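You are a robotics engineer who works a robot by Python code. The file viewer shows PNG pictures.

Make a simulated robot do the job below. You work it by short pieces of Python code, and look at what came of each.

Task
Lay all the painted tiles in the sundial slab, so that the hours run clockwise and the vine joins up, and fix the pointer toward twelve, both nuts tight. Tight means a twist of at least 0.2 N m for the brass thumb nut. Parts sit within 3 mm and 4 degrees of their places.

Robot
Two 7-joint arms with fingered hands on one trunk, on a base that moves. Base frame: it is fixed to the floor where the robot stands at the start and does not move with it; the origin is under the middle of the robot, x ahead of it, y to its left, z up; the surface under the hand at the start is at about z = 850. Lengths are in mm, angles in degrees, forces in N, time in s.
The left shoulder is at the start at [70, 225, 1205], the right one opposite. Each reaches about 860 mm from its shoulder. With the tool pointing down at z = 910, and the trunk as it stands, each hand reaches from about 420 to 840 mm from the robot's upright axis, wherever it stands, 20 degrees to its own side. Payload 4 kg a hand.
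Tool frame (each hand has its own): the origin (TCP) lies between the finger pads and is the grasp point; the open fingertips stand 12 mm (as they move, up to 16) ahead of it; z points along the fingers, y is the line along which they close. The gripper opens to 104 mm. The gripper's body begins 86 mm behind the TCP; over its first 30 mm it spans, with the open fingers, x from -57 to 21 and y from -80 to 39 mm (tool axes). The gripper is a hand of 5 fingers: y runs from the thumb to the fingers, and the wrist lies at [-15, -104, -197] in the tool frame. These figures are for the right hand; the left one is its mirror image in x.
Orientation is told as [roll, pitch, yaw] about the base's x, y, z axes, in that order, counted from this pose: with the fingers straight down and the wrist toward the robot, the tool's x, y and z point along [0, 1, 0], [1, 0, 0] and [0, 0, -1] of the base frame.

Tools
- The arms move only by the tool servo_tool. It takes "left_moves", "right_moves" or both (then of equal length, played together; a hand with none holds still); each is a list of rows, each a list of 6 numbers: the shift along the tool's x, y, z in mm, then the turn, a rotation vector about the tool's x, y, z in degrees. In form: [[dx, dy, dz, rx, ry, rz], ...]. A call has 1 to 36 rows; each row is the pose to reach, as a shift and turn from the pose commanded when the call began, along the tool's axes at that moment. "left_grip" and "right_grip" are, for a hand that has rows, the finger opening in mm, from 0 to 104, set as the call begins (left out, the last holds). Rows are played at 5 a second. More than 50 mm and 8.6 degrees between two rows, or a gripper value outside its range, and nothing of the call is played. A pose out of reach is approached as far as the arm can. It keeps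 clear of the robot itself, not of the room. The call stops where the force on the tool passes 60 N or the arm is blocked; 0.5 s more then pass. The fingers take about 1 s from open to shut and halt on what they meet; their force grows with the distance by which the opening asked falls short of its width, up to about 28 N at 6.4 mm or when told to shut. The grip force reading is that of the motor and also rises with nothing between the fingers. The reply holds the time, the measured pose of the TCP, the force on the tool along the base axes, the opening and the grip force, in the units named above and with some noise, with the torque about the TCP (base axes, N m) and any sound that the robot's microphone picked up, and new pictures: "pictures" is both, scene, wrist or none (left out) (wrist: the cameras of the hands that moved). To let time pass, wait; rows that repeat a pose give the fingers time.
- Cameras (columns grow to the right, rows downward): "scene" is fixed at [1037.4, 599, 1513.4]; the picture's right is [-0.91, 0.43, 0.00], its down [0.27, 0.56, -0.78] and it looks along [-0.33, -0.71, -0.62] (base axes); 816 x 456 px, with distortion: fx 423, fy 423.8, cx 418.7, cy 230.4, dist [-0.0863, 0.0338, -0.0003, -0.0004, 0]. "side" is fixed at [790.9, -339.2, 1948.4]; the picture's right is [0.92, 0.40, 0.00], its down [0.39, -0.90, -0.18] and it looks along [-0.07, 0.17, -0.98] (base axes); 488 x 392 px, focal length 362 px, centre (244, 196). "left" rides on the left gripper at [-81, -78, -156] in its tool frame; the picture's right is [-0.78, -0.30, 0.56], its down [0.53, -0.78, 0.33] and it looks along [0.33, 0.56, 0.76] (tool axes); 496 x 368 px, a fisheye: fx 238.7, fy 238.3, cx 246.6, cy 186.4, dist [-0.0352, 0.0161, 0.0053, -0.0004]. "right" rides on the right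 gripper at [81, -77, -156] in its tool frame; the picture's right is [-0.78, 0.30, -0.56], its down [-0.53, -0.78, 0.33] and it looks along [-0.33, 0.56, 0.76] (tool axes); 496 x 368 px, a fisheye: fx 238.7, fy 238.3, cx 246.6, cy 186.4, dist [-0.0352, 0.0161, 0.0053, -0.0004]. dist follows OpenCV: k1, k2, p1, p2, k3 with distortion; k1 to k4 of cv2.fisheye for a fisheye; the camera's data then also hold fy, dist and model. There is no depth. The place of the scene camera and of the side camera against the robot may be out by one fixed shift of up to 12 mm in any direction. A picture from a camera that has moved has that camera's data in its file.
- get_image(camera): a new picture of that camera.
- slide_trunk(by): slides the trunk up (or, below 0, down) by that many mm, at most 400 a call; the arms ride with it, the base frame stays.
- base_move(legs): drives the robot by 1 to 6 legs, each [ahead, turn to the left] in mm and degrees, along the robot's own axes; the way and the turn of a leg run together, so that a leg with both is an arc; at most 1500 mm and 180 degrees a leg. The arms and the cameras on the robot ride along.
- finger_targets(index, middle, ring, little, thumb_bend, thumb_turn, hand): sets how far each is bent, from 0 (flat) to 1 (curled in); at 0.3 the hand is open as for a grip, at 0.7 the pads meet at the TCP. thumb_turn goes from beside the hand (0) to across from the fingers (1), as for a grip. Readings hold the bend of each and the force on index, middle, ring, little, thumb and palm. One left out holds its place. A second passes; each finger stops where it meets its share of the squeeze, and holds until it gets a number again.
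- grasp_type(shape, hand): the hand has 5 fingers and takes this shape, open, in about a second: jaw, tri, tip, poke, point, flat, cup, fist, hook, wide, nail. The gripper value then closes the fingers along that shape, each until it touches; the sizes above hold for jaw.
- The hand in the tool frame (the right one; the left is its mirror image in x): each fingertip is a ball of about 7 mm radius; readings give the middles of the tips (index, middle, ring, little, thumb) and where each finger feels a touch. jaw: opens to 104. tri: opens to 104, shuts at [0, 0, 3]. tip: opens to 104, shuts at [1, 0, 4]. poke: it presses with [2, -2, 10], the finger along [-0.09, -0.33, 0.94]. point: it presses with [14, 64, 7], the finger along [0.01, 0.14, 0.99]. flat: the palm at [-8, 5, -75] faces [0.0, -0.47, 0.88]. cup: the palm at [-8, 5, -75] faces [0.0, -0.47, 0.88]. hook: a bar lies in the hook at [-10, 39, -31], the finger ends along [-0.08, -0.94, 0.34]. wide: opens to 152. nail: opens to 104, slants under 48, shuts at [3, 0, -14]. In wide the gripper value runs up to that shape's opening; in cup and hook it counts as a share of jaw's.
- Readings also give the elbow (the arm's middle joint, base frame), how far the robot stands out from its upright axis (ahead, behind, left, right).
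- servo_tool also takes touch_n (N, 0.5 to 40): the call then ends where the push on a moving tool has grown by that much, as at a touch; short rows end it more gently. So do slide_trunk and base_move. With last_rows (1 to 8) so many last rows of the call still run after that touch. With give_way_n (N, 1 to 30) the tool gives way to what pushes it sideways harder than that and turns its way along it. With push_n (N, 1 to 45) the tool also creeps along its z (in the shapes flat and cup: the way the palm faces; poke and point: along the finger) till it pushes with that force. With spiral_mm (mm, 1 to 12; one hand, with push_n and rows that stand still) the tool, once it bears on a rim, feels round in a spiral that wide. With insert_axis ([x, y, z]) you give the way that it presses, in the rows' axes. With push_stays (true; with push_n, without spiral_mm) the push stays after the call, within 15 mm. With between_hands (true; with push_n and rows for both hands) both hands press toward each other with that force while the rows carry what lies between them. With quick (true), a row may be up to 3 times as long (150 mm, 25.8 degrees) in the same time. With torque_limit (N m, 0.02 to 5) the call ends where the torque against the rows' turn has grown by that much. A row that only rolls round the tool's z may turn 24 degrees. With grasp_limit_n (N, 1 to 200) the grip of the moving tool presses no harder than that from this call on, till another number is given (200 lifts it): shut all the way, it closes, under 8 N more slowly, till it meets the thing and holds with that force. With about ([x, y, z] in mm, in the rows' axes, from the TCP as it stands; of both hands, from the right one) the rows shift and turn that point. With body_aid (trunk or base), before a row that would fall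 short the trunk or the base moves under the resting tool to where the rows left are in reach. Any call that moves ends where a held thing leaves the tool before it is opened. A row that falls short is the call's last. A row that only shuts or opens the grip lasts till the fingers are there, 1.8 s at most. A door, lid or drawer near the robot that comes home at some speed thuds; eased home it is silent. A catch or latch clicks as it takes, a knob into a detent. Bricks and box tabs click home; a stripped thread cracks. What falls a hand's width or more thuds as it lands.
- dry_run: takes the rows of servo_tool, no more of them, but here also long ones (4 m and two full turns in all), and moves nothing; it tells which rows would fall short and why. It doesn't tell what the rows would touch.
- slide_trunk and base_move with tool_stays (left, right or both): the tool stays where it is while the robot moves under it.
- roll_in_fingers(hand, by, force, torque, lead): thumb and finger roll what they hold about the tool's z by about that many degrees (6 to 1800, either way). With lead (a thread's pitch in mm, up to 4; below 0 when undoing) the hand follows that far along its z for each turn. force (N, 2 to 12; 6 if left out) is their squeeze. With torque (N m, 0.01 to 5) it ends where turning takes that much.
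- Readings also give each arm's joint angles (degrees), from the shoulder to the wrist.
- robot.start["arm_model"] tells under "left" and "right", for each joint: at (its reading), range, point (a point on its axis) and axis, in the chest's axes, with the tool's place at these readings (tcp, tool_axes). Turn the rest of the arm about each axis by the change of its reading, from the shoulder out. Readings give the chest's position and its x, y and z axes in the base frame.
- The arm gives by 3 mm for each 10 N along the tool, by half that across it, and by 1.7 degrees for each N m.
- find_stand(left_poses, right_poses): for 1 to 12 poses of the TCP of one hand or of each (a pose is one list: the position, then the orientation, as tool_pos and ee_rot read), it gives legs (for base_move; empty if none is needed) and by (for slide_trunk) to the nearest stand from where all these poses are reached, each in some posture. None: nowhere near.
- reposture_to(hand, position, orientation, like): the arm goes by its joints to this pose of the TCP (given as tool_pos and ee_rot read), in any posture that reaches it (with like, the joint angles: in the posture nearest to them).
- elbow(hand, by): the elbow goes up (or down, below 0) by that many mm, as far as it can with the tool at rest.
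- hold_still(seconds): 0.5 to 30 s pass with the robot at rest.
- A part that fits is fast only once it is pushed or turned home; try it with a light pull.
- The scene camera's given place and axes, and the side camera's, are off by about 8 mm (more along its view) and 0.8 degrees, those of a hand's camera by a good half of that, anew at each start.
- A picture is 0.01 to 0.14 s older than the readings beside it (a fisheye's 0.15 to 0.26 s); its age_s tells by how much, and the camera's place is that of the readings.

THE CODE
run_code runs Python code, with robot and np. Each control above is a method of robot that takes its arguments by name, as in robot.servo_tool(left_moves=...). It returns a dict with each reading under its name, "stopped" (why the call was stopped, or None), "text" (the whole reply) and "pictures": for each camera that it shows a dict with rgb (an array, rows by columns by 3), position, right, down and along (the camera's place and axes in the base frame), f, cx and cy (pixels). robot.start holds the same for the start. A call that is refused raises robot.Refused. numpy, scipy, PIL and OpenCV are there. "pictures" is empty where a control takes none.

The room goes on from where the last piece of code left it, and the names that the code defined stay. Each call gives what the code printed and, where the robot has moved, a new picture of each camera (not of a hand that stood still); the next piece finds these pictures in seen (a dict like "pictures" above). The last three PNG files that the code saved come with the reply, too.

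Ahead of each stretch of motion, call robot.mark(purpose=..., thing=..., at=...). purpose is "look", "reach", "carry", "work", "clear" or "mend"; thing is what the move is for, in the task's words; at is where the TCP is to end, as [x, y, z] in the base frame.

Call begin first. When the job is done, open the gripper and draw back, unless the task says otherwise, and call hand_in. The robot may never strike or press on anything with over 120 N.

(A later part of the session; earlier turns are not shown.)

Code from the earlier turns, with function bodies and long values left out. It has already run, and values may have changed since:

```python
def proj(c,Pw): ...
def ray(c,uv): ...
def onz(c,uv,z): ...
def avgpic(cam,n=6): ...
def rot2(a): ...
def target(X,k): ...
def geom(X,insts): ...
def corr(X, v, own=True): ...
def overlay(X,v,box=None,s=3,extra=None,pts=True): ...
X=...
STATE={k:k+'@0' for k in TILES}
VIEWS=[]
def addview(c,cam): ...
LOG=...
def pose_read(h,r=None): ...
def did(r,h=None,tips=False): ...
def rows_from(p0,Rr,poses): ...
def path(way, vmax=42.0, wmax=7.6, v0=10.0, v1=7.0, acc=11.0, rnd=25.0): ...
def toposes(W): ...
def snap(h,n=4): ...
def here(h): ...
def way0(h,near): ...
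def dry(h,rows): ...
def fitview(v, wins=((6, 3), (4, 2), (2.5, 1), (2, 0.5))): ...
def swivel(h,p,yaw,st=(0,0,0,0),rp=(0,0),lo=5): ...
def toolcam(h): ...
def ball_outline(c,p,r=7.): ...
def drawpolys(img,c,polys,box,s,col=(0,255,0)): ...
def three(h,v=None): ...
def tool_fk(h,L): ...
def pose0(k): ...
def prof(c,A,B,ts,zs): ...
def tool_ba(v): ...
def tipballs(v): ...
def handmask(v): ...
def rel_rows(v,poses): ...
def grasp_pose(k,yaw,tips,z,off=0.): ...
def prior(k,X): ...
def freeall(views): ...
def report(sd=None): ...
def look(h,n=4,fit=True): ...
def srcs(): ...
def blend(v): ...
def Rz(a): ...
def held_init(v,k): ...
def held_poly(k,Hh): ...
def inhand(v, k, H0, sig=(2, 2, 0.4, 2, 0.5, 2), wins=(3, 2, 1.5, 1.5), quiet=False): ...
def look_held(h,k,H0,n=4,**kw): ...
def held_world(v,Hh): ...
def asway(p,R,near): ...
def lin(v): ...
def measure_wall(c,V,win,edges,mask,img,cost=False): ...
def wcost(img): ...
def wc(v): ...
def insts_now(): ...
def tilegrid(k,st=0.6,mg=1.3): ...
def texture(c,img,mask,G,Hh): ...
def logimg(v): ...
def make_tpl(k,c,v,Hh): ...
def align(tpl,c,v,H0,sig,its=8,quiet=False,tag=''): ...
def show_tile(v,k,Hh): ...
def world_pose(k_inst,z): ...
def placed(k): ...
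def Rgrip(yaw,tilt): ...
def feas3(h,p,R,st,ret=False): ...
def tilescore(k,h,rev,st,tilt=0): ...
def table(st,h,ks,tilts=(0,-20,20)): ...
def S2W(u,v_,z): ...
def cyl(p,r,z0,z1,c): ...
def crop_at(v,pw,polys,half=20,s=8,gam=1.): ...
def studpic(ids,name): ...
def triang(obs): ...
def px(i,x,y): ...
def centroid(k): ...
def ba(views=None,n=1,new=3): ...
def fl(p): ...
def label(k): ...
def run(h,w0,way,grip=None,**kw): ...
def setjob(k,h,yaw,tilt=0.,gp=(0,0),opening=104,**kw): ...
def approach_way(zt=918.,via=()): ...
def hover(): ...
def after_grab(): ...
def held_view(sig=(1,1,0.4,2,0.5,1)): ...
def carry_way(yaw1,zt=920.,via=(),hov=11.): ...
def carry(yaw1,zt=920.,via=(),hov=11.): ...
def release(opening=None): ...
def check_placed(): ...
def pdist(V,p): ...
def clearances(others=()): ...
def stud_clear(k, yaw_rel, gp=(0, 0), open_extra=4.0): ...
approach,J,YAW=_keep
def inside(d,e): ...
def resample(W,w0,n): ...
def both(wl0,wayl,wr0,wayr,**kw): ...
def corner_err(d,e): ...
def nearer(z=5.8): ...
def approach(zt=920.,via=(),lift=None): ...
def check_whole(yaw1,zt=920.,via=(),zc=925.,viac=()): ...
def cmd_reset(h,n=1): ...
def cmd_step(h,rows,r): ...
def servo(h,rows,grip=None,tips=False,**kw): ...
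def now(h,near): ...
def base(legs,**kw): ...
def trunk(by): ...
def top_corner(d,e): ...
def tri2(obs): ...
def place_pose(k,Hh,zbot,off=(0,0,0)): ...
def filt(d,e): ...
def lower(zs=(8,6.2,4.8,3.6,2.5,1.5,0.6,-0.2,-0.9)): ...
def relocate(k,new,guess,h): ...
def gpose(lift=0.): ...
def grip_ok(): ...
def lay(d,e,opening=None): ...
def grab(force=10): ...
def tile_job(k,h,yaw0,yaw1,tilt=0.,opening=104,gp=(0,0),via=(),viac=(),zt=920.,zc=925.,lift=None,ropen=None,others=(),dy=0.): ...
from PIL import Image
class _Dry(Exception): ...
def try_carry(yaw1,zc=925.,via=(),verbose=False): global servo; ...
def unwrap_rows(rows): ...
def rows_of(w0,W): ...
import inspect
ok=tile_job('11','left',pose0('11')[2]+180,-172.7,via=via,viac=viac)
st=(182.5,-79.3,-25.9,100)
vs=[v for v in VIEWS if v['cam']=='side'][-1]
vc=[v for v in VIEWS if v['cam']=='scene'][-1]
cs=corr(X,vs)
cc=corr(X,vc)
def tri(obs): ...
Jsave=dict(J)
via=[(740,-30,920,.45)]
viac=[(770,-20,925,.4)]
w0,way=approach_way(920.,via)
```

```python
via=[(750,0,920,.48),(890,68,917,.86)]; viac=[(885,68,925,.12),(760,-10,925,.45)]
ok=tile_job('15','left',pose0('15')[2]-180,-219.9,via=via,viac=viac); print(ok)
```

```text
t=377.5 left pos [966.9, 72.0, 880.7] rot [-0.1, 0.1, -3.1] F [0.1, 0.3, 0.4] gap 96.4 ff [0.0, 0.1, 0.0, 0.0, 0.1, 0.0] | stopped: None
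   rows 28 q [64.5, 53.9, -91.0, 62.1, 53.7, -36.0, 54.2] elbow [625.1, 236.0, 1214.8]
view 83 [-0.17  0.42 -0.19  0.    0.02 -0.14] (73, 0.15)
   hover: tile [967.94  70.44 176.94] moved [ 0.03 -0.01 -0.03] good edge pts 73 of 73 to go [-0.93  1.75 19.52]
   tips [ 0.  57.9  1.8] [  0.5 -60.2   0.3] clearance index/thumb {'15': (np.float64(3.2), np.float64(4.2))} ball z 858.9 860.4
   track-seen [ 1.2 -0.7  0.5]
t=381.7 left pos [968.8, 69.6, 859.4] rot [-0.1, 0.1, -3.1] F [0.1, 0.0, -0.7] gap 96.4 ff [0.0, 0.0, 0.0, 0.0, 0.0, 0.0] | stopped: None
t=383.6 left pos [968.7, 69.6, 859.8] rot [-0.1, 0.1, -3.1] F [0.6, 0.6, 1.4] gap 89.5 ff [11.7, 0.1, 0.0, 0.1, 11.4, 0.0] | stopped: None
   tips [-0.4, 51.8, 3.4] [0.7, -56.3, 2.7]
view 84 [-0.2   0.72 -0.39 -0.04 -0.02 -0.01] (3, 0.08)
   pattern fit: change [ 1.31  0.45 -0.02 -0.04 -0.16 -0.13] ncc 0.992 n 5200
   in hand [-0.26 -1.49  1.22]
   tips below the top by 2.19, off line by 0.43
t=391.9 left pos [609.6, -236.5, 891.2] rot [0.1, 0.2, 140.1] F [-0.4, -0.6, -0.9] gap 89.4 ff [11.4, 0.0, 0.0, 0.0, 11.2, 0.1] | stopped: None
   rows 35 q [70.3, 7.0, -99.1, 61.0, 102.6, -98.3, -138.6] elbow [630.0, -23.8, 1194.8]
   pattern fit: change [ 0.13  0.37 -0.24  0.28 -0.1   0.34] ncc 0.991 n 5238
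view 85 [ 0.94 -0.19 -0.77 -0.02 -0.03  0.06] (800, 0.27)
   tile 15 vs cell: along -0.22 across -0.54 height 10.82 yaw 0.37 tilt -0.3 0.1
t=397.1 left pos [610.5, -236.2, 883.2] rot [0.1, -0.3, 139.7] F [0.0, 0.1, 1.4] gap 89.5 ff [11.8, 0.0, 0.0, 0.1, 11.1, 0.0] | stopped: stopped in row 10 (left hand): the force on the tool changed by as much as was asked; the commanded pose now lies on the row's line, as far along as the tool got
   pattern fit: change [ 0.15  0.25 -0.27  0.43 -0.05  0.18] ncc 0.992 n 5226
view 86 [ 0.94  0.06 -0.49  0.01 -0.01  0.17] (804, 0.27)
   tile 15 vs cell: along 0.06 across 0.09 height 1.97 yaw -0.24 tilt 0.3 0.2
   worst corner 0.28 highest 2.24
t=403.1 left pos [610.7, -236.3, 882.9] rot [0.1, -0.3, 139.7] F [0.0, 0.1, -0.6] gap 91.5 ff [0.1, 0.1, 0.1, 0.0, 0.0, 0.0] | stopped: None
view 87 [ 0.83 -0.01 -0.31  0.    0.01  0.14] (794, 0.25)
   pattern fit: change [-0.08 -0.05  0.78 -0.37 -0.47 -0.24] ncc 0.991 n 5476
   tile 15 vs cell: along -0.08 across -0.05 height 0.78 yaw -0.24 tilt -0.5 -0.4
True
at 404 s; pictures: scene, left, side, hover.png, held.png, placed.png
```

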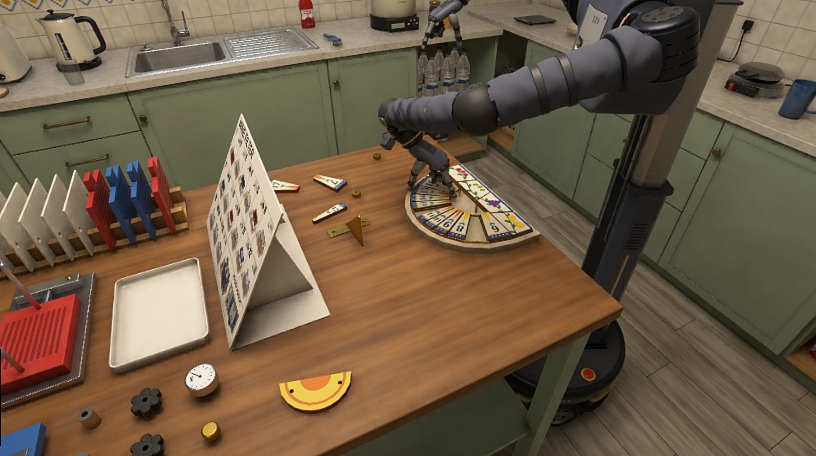

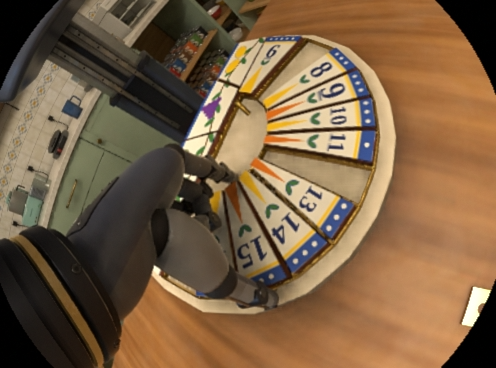

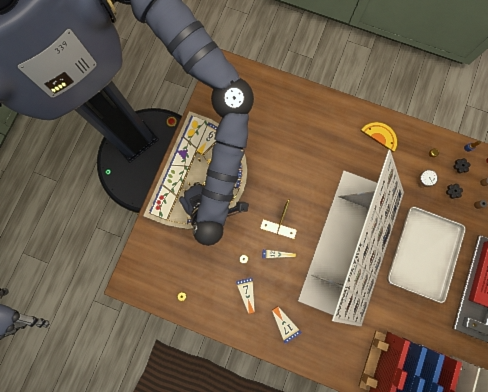

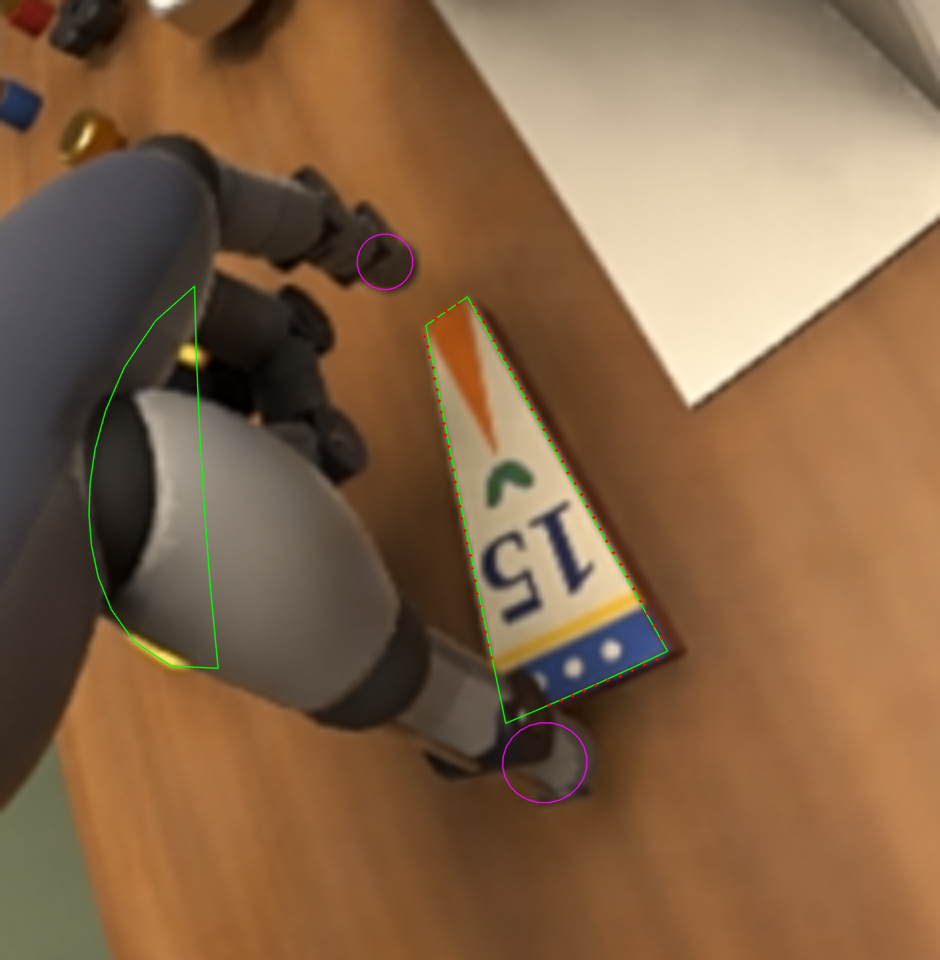

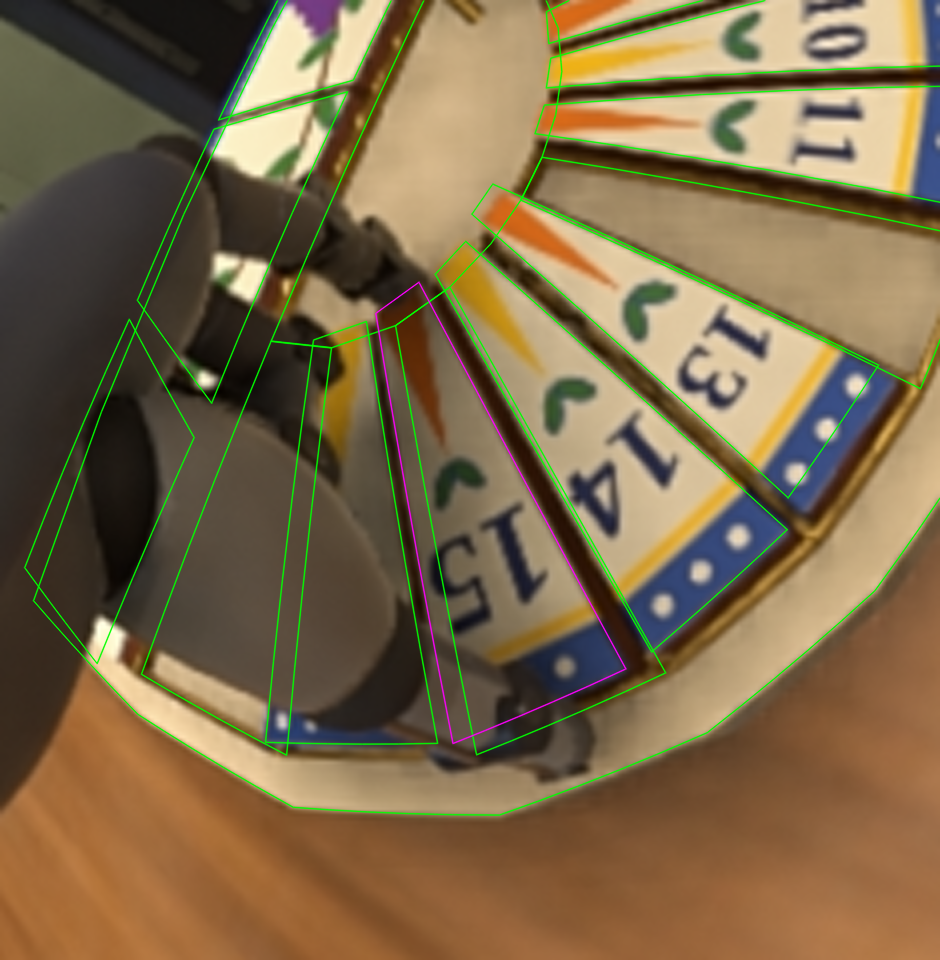

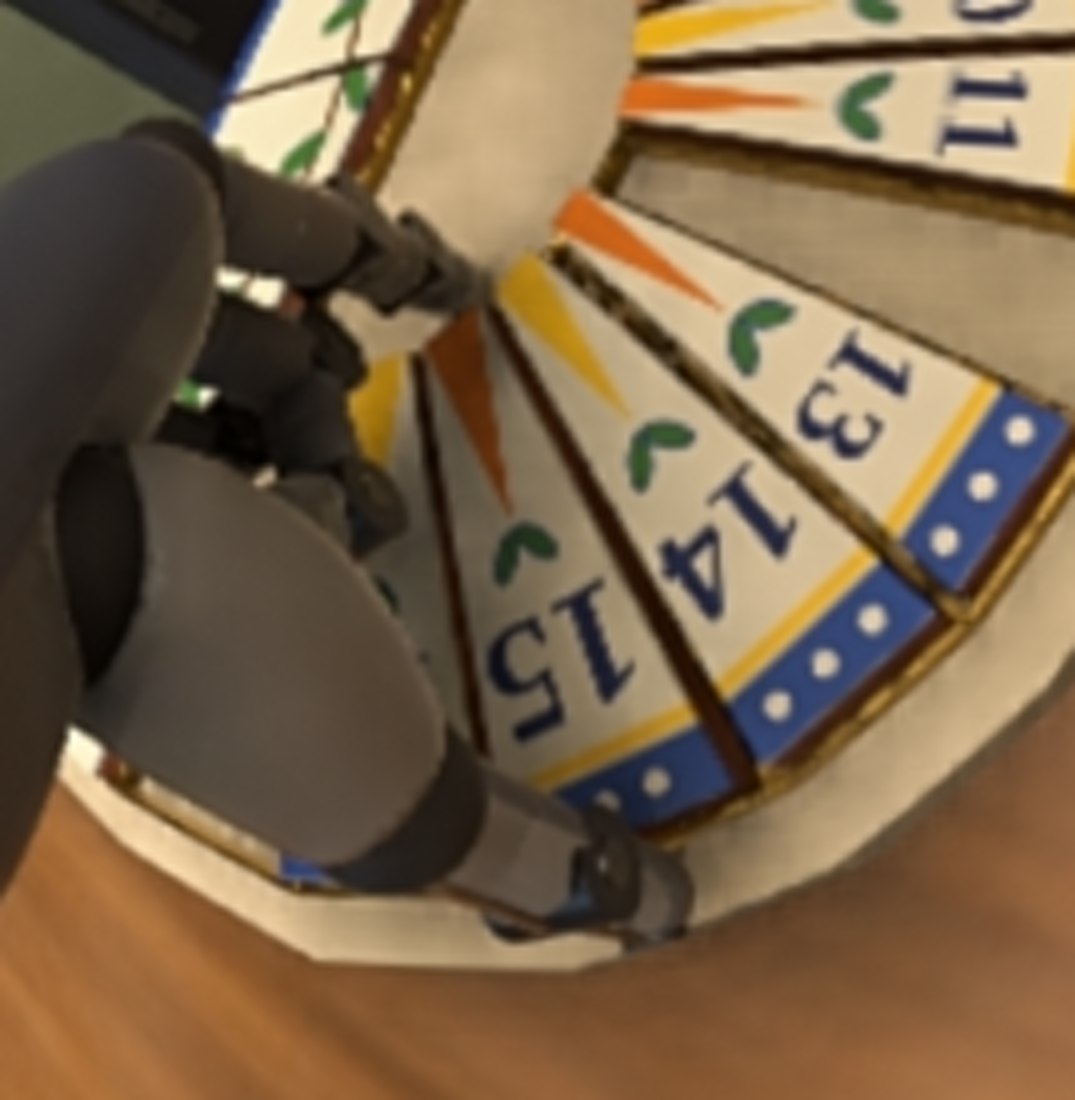

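```python
print(LOG[-1]['robot x, y, heading'],LOG[-1]['chest position'],LOG[-1]['trunk travel left (down, up)'],LOG[-1]['stands out'])
for tr in (0,50,100):
  for hd in (0,10,20,30,40):
    st=(182.5,-79.3,hd,tr); o=[]
    for k in ('12','7','17'):
        for rev in (0,1):
            c=[tilescore(k,'right',rev,st,t) for t in (0,-10,10,-20,20,-30,30)]
            s=max(c,key=lambda c:min(c[0],20)-abs(c[3])*0.3)
            if s[0]>0: o.append('%s:%d(%d>%d t%d)'%(k,*s))
    print(hd,tr,' '.join(o))
```

```text
[182.4, -79.3, -25.9] [180.7, -81.6, 1309.2] [-805.0, 135.0] [617.0, 270.0, 314.0, 621.0]
0 0 12:25(20>176 t0) 17:5(-34>-77 t10)
10 0 12:27(20>176 t0) 7:4(126>61 t-30) 7:17(-53>241 t0)
20 0 12:27(20>176 t0) 7:0(126>61 t-10) 7:24(-53>241 t0)
30 0 12:25(20>176 t0) 7:24(-53>241 t0)
40 0 12:22(20>176 t0) 7:22(-53>241 t0)
0 50 12:28(20>176 t0) 17:7(-34>-77 t20)
10 50 12:30(20>176 t0) 7:19(-53>241 t0) 17:4(-34>-77 t10)
20 50 12:30(20>176 t0) 7:3(126>61 t-20) 7:22(-53>241 t0) 17:2(-34>-77 t0)
30 50 12:29(20>176 t0) 7:24(-53>241 t0) 17:8(-34>282 t-30)
40 50 12:29(20>176 t0) 7:25(-53>241 t0)
0 100 12:30(20>176 t0)
10 100 12:32(20>176 t0) 7:16(-53>241 t0) 17:8(-34>-77 t10)
20 100 12:33(20>176 t0) 7:22(-53>241 t0) 17:5(-34>-77 t0)
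30 100 12:33(20>176 t0) 7:4(126>61 t-30) 7:24(-53>241 t0) 17:3(-34>282 t0)
40 100 12:1(200>-3 t0) 12:36(20>176 t0) 7:28(-53>241 t0) 17:9(-34>282 t-30)
at 404 s; pictures: none, as the robot has not moved
```

```python
for tr in (0,50,100):
  for hd in (-26,-40,-50,-60,-70,-80):
    st=(182.5,-79.3,hd,tr); o=[]
    for k in ('12','7','17'):
        for rev in (0,1):
            c=[tilescore(k,'left',rev,st,t) for t in (0,-10,10,-20,20,-30,30)]
            s=max(c,key=lambda c:min(c[0],20)-abs(c[3])*0.3)
            if s[0]>0: o.append('%s:%d(%d>%d t%d)'%(k,*s))
    print(hd,tr,' '.join(o))
for k,y in (('7',180),('7',0),('17',0),('12',180)): print(k,y,stud_clear(k,y))
```

```text
-26 0 12:27(20>-183 t0)
-40 0 12:14(-159>-3 t30) 12:33(20>-183 t0) 7:21(-53>-118 t-20)
-50 0 12:7(-159>-3 t20) 12:30(20>-183 t0) 7:23(-53>-118 t-30)
-60 0 12:26(20>-183 t0) 7:14(-53>-118 t-20) 17:8(-34>-77 t-30)
-70 0 12:23(20>-183 t0) 7:18(-53>-118 t-30) 17:5(-34>-77 t-30)
-80 0 12:15(20>-183 t0) 7:11(-53>-118 t-10) 17:3(-34>-77 t-30)
-26 50 12:29(20>-183 t-10)
-40 50 12:35(20>-183 t0) 7:18(-53>-118 t-10)
-50 50 12:11(-159>-3 t20) 12:33(20>-183 t0) 7:20(-53>-118 t-20)
-60 50 12:5(-159>-3 t20) 12:30(20>-183 t0) 7:17(-53>-118 t-20) 17:8(-34>-77 t-20)
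-70 50 12:23(20>-183 t0) 7:12(-53>-118 t-10) 17:10(-34>-77 t-30)
-80 50 12:20(20>-183 t0) 7:15(-53>-118 t-10) 17:8(-34>-77 t-30)
-26 100 12:28(20>-183 t-10)
-40 100 12:37(20>-183 t0) 7:17(-53>-118 t0)
-50 100 12:12(-159>-3 t30) 12:37(20>-183 t0) 7:19(-53>-118 t-10)
-60 100 12:11(-159>-3 t20) 12:34(20>-183 t0) 7:17(-53>-118 t-10)
-70 100 12:6(-159>-3 t20) 12:24(20>-183 t0) 7:13(-53>-118 t0) 17:10(-34>-77 t-20)
-80 100 12:21(20>-183 t0) 7:16(-53>-118 t0) 17:15(-34>-77 t-30)
7 180 [(2.3, 0.6), (116.8, 133.9)]
7 0 [(116.8, 130.8), (0.2, -2.4)]
17 0 [(118.0, 131.6), (5.5, 4.1)]
12 180 [(41.1, 39.0), (144.5, 160.2)]
at 404 s; pictures: none, as the robot has not moved
```

```python
a=pose0('sun'); b=target(X,'sun')
def best(h,p,yaw,tilt,hds,trs,xy=(182.5,-79.3)):
    o=[(round(float(min(feas3(h,(p[0],p[1],z),Rgrip(yaw,tilt),(*xy,hd,tr)) for z in (p[2],p[2]+45)))),hd,tr) for hd in hds for tr in trs]
    return sorted(o,reverse=True)[:4]
for tilt in (20,30,40):
    print('L pick',tilt,best('left',(a[0],a[1],860),a[2]-180,tilt,range(-80,-20,10),(-150,-100,-50,0,50,100)))
    print('L place',tilt,best('left',(b[0],b[1],885),b[2]-180,tilt,range(-80,-20,10),(-50,0,50,100)))
for tilt in (-10,-20,-30):
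    print('R pick',tilt,best('right',(a[0],a[1],860),a[2],tilt,range(30,100,10),(-50,0,50,100)))
    print('R place',tilt,best('right',(b[0],b[1],885),b[2],tilt,range(-40,40,10),(0,50,100)))
for nm,uv in (('counter edge',(1400,222)),('counter edge',(1630,305)),('counter edge',(1060,75)),('sink counter',(830,88)),('wall base',(1460,118)),('wall base',(1630,165))):
    print(nm,np.round(onz(cc,np.array(uv)/2.,900.)))
print(LOG[-1]['right_elbow'],LOG[-1]['right_tool_pos'])
```

```text
L pick 20 [(-99, -30, 100), (-99, -30, 50), (-99, -30, 0), (-99, -30, -50)]
L place 20 [(34, -30, 100), (30, -30, 50), (27, -30, 0), (27, -40, 100)]
L pick 30 [(-99, -30, 100), (-99, -30, 50), (-99, -30, 0), (-99, -30, -50)]
L place 30 [(32, -30, 100), (27, -30, 50), (26, -40, 100), (24, -30, 0)]
L pick 40 [(34, -40, -150), (31, -50, -150), (30, -40, -100), (30, -50, -100)]
L place 40 [(32, -30, 100), (26, -30, 50), (26, -40, 100), (22, -30, 0)]
R pick -10 [(47, 80, -50), (42, 90, -50), (42, 70, -50), (41, 90, 0)]
R place -10 [(27, -20, 100), (23, -20, 50), (21, -10, 100), (20, -20, 0)]
R pick -20 [(56, 80, -50), (55, 80, 0), (55, 70, -50), (50, 70, 0)]
R place -20 [(19, -10, 100), (18, -10, 50), (17, 0, 100), (17, -10, 0)]
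R pick -30 [(65, 70, -50), (60, 70, 0), (59, 80, 0), (58, 80, 50)]
R place -30 [(13, 10, 50), (11, 10, 100), (8, 20, 100), (8, 10, 0)]
counter edge [[-513. -280.  900.]]
counter edge [[-577.   87.  900.]]
counter edge [[ -517. -1322.   900.]]
sink counter [[  111. -1438.   900.]]
wall base [[-1262.  -661.   900.]]
wall base [[-1305.  -289.   900.]]
[-24.4, -595.0, 1349.8] [390.3, -629.0, 1128.3]
at 404 s; pictures: none, as the robot has not moved
```

```python
def ends(k,h,y0,y1,tilt,st):
    a=pose0(k); b=target(X,k)
    f=lambda p,y,zs:round(float(min(feas3(h,(p[0],p[1],z),Rgrip(y,tilt),st) for z in zs)))
    return f(a,y0,(860,912)),f(b,y1,(880,920))
for tr in (100,130):
  for hd in (-60,-66,-72,-78,-84,-90):
    st=(182.5,-79.3,hd,tr)
    print(tr,hd,'12',ends('12','left',20.8,-183.1,0,st),'7',[ends('7','left',-47.7,-112.8,t,st) for t in (0,-10)],'17',[ends('17','left',-32.2,-74.7,t,st) for t in (-10,-15,-20,-25)])
for tr in (-150,-100,-50):
  for hd in (-30,-40,-50,-60):
    st=(182.5,-79.3,hd,tr); print(tr,hd,[ends('sun','left',-102.3,-177.9,t,st) for t in (32,35,38,42)])
for k in ('7','17','12'):
    a=pose0(k); V=geom(X,[STATE[k]])[STATE[k]][:,:2]; print(k,((V-a[:2])@rot2(a[2])).round(1).tolist(),centroid(k))
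print('top right',tri([(cc,np.array((484,228))/2-.25),(cs,np.array((667,640))/2-.25)]), 'flap',onz(cs,np.array((598,602))/2-.25,850.),'gusset',onz(cs,np.array((622,551))/2-.25,850.))
```

```text
100 -60 12 (35, 37) 7 [(66, 12), (66, 17)] 17 [(-99, 9), (-99, 11), (-99, 14), (-99, 16)]
100 -66 12 (38, 34) 7 [(61, 12), (64, 17)] 17 [(25, 7), (23, 9), (18, 11), (8, 14)]
100 -72 12 (37, 22) 7 [(57, 13), (60, 16)] 17 [(36, 5), (34, 7), (31, 10), (27, 12)]
100 -78 12 (38, 21) 7 [(54, 15), (57, 16)] 17 [(42, 3), (40, 6), (38, 9), (34, 12)]
100 -84 12 (31, 22) 7 [(51, 18), (53, 15)] 17 [(46, 3), (44, 6), (41, 8), (38, 12)]
100 -90 12 (34, 18) 7 [(46, 21), (48, 16)] 17 [(48, 3), (46, 6), (43, 9), (39, 12)]
130 -60 12 (38, 41) 7 [(63, 16), (60, 21)] 17 [(-99, 13), (-99, 15), (-99, 18), (-99, 21)]
130 -66 12 (40, 38) 7 [(65, 16), (66, 17)] 17 [(-99, 11), (-99, 13), (-99, 16), (-99, 18)]
130 -72 12 (43, 24) 7 [(61, 17), (63, 16)] 17 [(25, 9), (22, 11), (16, 14), (-99, 17)]
130 -78 12 (41, 22) 7 [(57, 19), (60, 15)] 17 [(34, 8), (31, 10), (27, 13), (21, 16)]
130 -84 12 (32, 20) 7 [(53, 17), (54, 13)] 17 [(39, 8), (36, 10), (32, 13), (27, 16)]
130 -90 12 (34, 17) 7 [(51, -11), (52, 6)] 17 [(41, 8), (38, 11), (34, 13), (29, 13)]
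-150 -30 [(-99, 20), (-99, 19), (19, 19), (29, 18)]
-150 -40 [(12, 13), (24, 12), (30, 11), (36, 11)]
-150 -50 [(15, 4), (25, 5), (29, 6), (26, 5)]
-150 -60 [(-99, 3), (11, 2), (18, 2), (11, 2)]
-100 -30 [(-99, 20), (-99, 19), (10, 19), (24, 18)]
-100 -40 [(-99, 13), (19, 12), (26, 12), (33, 11)]
-100 -50 [(-99, 7), (20, 6), (27, 6), (33, 5)]
-100 -60 [(-99, 3), (-99, 2), (15, 2), (25, 2)]
-50 -30 [(-99, 21), (-99, 21), (-99, 20), (-99, 20)]
-50 -40 [(-99, 14), (-99, 13), (16, 13), (25, 13)]
-50 -50 [(-99, 8), (-99, 8), (17, 7), (25, 7)]
-50 -60 [(-99, 4), (-99, 4), (-99, 4), (9, 4)]
7 [[-48.1, 8.4], [-48.1, -8.4], [48.1, -24.4], [48.1, 24.4]] [7.77414312 0.        ]
17 [[-47.9, 9.9], [-47.9, -9.9], [47.9, -28.1], [47.9, 28.1]] [ 7.61817764 -0.        ]
12 [[-48.6, 3.7], [-48.6, -3.7], [48.6, -12.5], [48.6, 12.5]] [ 8.7889712 -0.       ]
top right (array([1020.73525969, -385.51275538, 1111.98021362]), [1.85, 1.85]) flap [[ 982.81891291 -389.59258592  850.        ]] gusset [[ 988.2360225  -308.05779533  850.        ]]
at 404 s; pictures: none, as the robot has not moved
```

```python
ok=tile_job('12','left',pose0('12')[2]+180,-183.1,tilt=-10.); print(ok)
```

```text
DRY: left hand would fall short: row 2, 3 (row 2: joint 7 at its end (1 is at the shoulder); short by 196.0 mm and 87.0 degrees; another posture of the arm reaches the last pose; with body_aid the robot looks for a place from which the rows are in reach)
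left fingertips at the last pose, as now bent (base frame): [[932.0, -266.0, 878.0], [868.0, -272.0, 925.0], [859.0, -257.0, 930.0], [853.0, -246.0, 935.0], [822.0, -308.0, 879.0]]
Traceback (most recent call last):
  File "code85", line 1, in <module>
    ok=tile_job('12','left',pose0('12')[2]+180,-183.1,tilt=-10.); print(ok)
  File "code66", line 19, in tile_job
    approach(zt,via,lift); clearances(others); grab(); grip_ok()
    ~~~~~~~~^^^^^^^^^^^^^
  File "code54", line 5, in approach
    if not t.startswith('every'): print('DRY:',t); raise RuntimeError('not in reach')
                                                   ^^^^^^^^^^^^^^^^^^^^^^^^^^^^^^^^^^
RuntimeError: not in reach
at 406 s; pictures: scene, side
```

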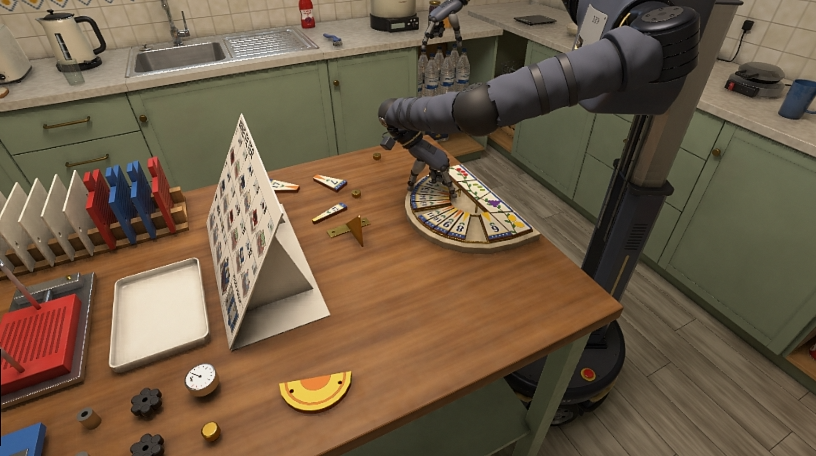

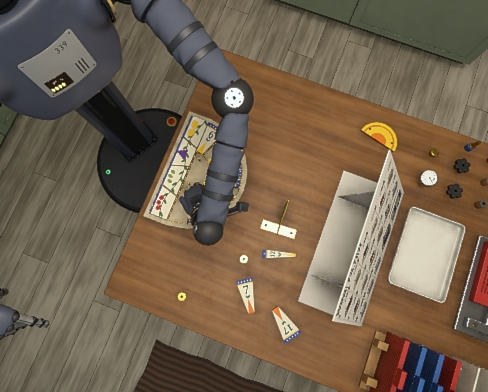

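```python
ok=tile_job('12','left',pose0('12')[2]+180,-183.1,tilt=-10.,via=[(745,-266,920,.5)]); print(ok)
```

```text
t=412.8 left pos [748.5, -265.4, 919.8] rot [-5.0, -0.1, -97.7] F [0.4, -0.1, -0.5] gap 91.5 ff [0.0, 0.0, 0.0, 0.1, 0.0, 0.0] | stopped: None
t=417.0 left pos [878.0, -288.8, 878.1] rot [-10.0, 0.3, 20.7] F [-0.5, 0.0, -0.3] gap 91.5 ff [0.1, 0.1, 0.0, 0.0, 0.0, 0.0] | stopped: None
   rows 38 q [66.6, 7.2, -91.4, 43.7, 35.8, -64.2, 105.6] elbow [620.2, -25.3, 1176.4]
view 88 [-1.33  1.8  -0.41  0.24  0.03 -0.17] (264, 0.13)
   hover: tile [ 877.08 -288.71 -159.19] moved [ 0.08 -0.05 -0.01] good edge pts 67 of 67 to go [ 2.87 -0.47 17.84]
   tips [-0.1 57.8  2.3] [  0.1 -59.5   0.8] clearance index/thumb {'12': (np.float64(2.8), np.float64(3.2))} ball z 858.3 859.8
   track-seen [ 0.4 -0.6  1.1]
t=421.2 left pos [877.0, -288.0, 860.9] rot [-10.5, -0.1, 21.1] F [-0.5, 0.4, 0.1] gap 91.5 ff [0.0, 0.0, 0.0, 0.0, 0.1, 0.1] | stopped: None
t=422.8 left pos [876.5, -286.7, 862.0] rot [-10.5, -0.1, 21.2] F [0.8, -0.3, 0.9] gap 90.8 ff [11.7, 0.1, 0.0, 0.0, 11.0, 0.1] | stopped: None
   tips [0.2, 53.1, 4.0] [0.2, -54.6, 4.0]
view 89 [-0.08  0.92 -0.09  0.16 -0.08 -0.11] (205, 0.11)
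   pattern fit: change [ 0.12  0.23  0.34  0.   -0.45  0.16] ncc 0.990 n 3070
   in hand [-2.25 -0.32  2.64]
   tips below the top by 1.02, off line by -1.39
t=430.7 left pos [640.6, -170.2, 893.0] rot [-10.6, -0.4, 177.0] F [-0.9, 0.5, -0.1] gap 89.7 ff [11.3, 0.0, 0.0, 0.0, 11.5, 0.0] | stopped: None
   rows 33 q [69.6, 20.1, -97.3, 65.8, 109.9, -91.8, -109.7] elbow [650.0, 46.0, 1195.9]
   pattern fit: change [-0.1  -0.17 -0.04 -0.06 -0.58 -0.1 ] ncc 0.987 n 3133
view 90 [-2.4   0.69  0.53 -0.07  0.17  0.04] (703, 0.23)
   tile 12 vs cell: along 0.20 across 0.49 height 11.63 yaw -0.25 tilt -0.8 0.1
t=435.8 left pos [640.6, -173.6, 883.9] rot [-10.2, -1.4, 177.0] F [1.4, -0.1, 0.8] gap 89.7 ff [10.3, 0.0, 0.0, 0.1, 11.7, 0.1] | stopped: stopped in row 10 (left hand): the force on the tool changed by as much as was asked; the commanded pose now lies on the row's line, as far along as the tool got
   pattern fit: change [ 0.44  0.34 -0.04  1.14 -0.61  0.5 ] ncc 0.987 n 3138
view 91 [-0.53 -0.12  0.97 -0.01  0.12  0.08] (714, 0.22)
   tile 12 vs cell: along 0.56 across 0.16 height 1.58 yaw 0.40 tilt 0.1 0.9
   worst corner 0.65 highest 1.74
t=441.7 left pos [639.5, -172.8, 882.7] rot [-10.2, -1.5, 177.0] F [-0.4, -0.2, -0.2] gap 92.4 ff [0.1, 0.0, 0.0, 0.0, 0.0, 0.0] | stopped: None
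view 92 [-1.14  0.21  0.12  0.    0.12  0.06] (713, 0.21)
   pattern fit: change [ 1.05  0.04  1.2   0.55 -1.2   0.29] ncc 0.986 n 3254
   tile 12 vs cell: along 1.05 across 0.04 height 1.20 yaw 0.29 tilt -1.2 0.5
True
at 442 s; pictures: scene, left, side, hover.png, held.png, placed.png
```

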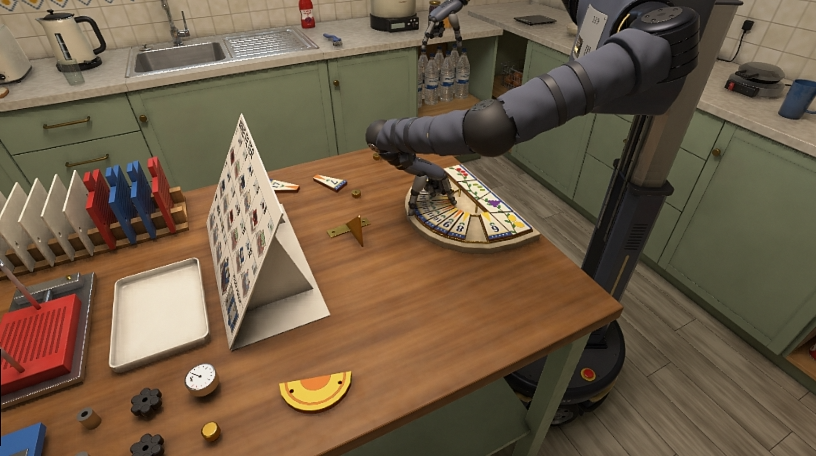

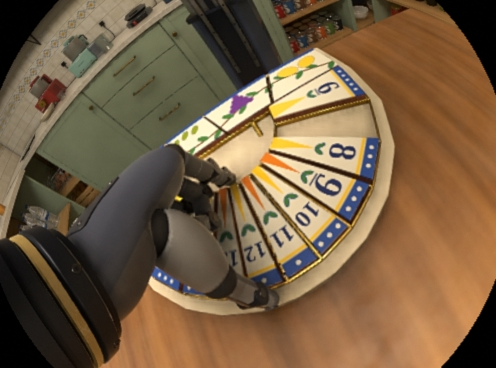

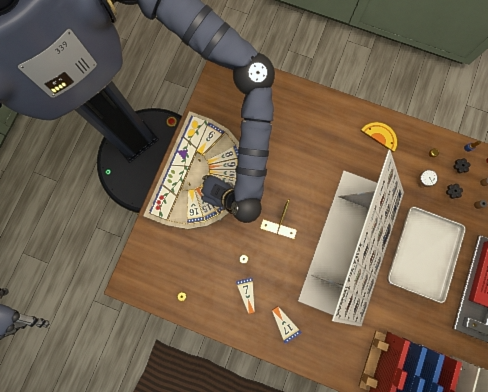

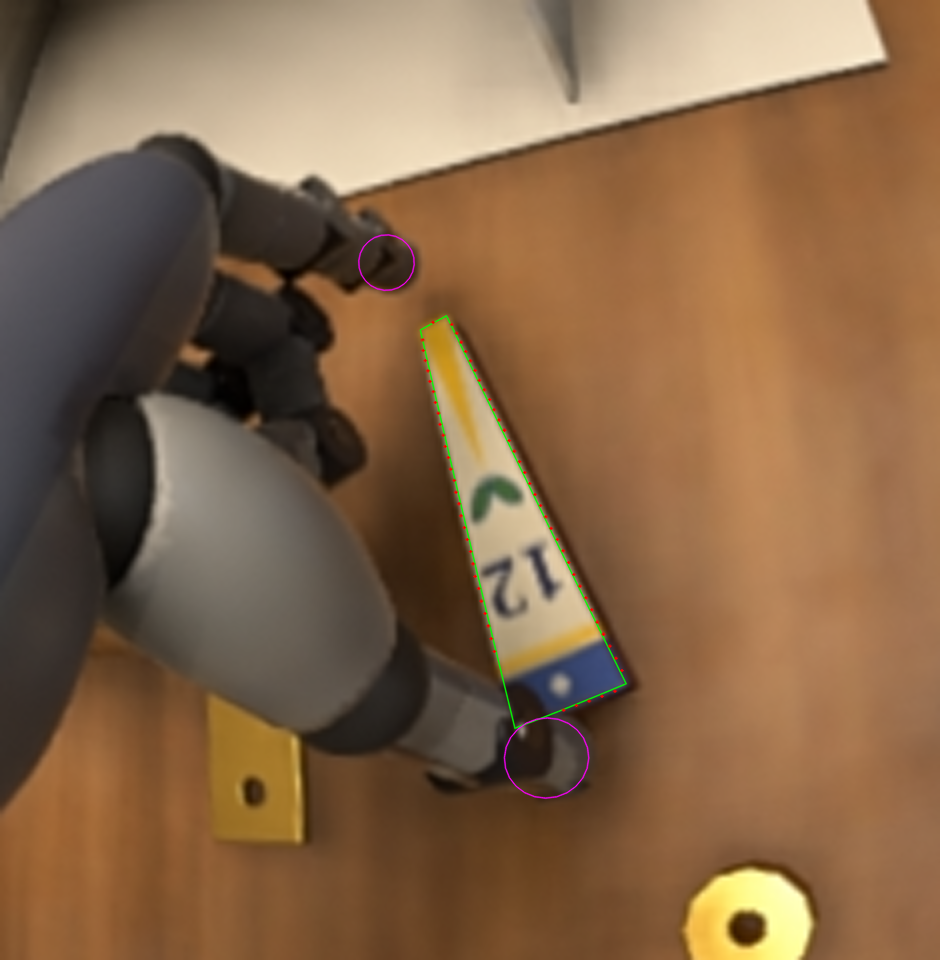

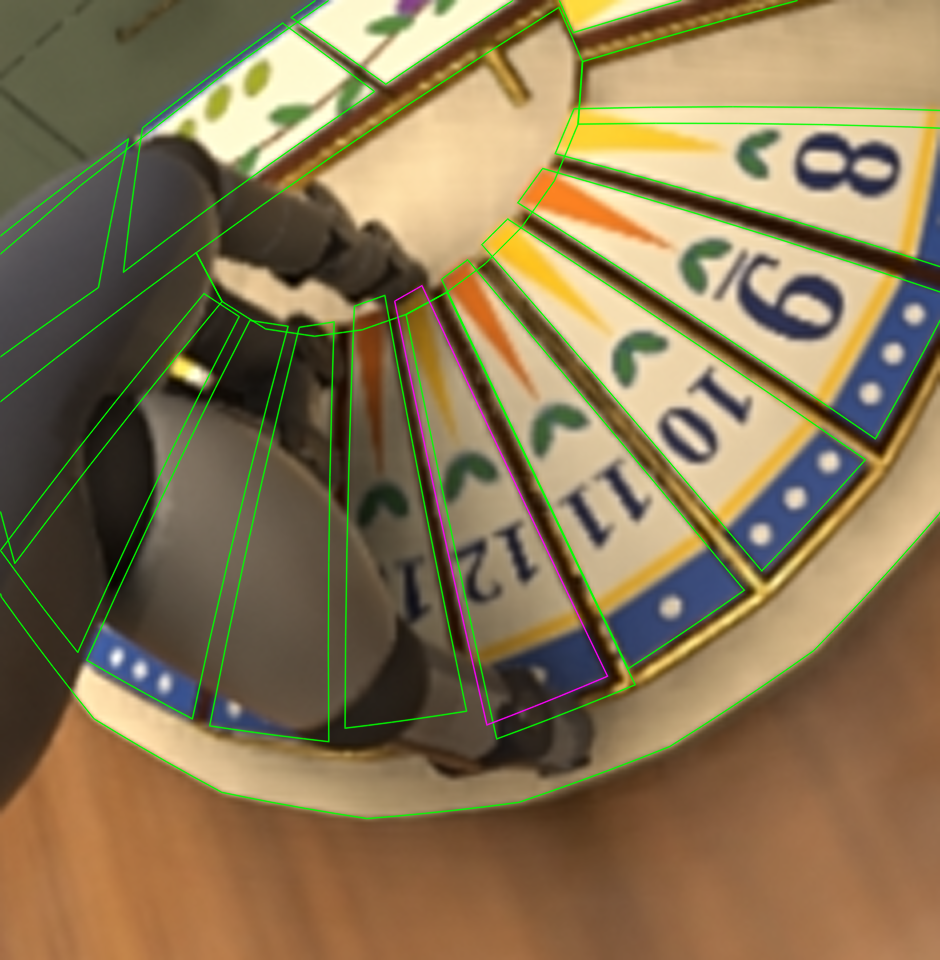

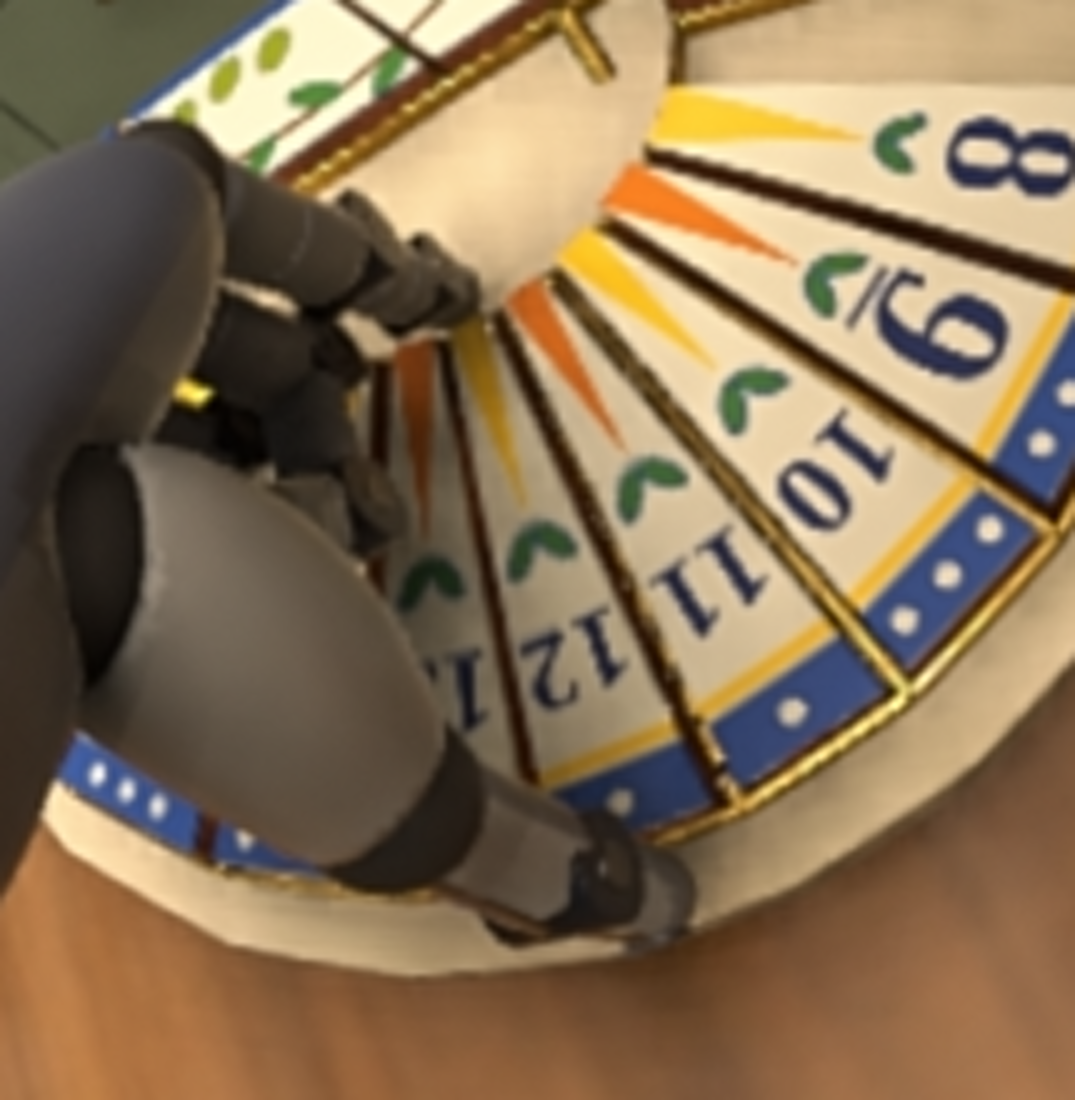

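```python
h='left'; w0=now(h,YAW[h])
robot.mark(purpose='clear',thing='tile 12',at=fl(w0[:3]+[0,0,45]))
servo(h,rows_of(w0,np.array([w0+[0,0,z,0,0,0] for z in (7,20,35,45)])))
v=look(h); ba(3,[v['id']]) if False else None
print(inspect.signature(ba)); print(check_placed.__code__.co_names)
im=overlay(X,v,box=(130,40,430,330),s=4); print(type(im))
Image.fromarray(np.array(im)).save('/tmp/ov.png') if im is not None else None
a=pose0; print({k:np.round(X[STATE[k]],2) for k in ('11','12','13','15','cherry') if STATE[k] in X})
```

```text
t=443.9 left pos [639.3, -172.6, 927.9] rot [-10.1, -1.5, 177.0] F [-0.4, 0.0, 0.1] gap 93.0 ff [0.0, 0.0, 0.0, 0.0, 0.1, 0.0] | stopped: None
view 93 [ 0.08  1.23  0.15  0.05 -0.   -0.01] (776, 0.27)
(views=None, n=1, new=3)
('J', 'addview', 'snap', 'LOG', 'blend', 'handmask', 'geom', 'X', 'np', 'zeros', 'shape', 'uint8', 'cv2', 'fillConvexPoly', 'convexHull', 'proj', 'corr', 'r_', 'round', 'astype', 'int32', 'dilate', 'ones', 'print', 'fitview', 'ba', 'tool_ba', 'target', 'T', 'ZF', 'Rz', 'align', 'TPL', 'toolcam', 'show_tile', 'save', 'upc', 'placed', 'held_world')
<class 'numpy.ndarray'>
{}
at 445 s; pictures: scene, left, side, ov.png
```

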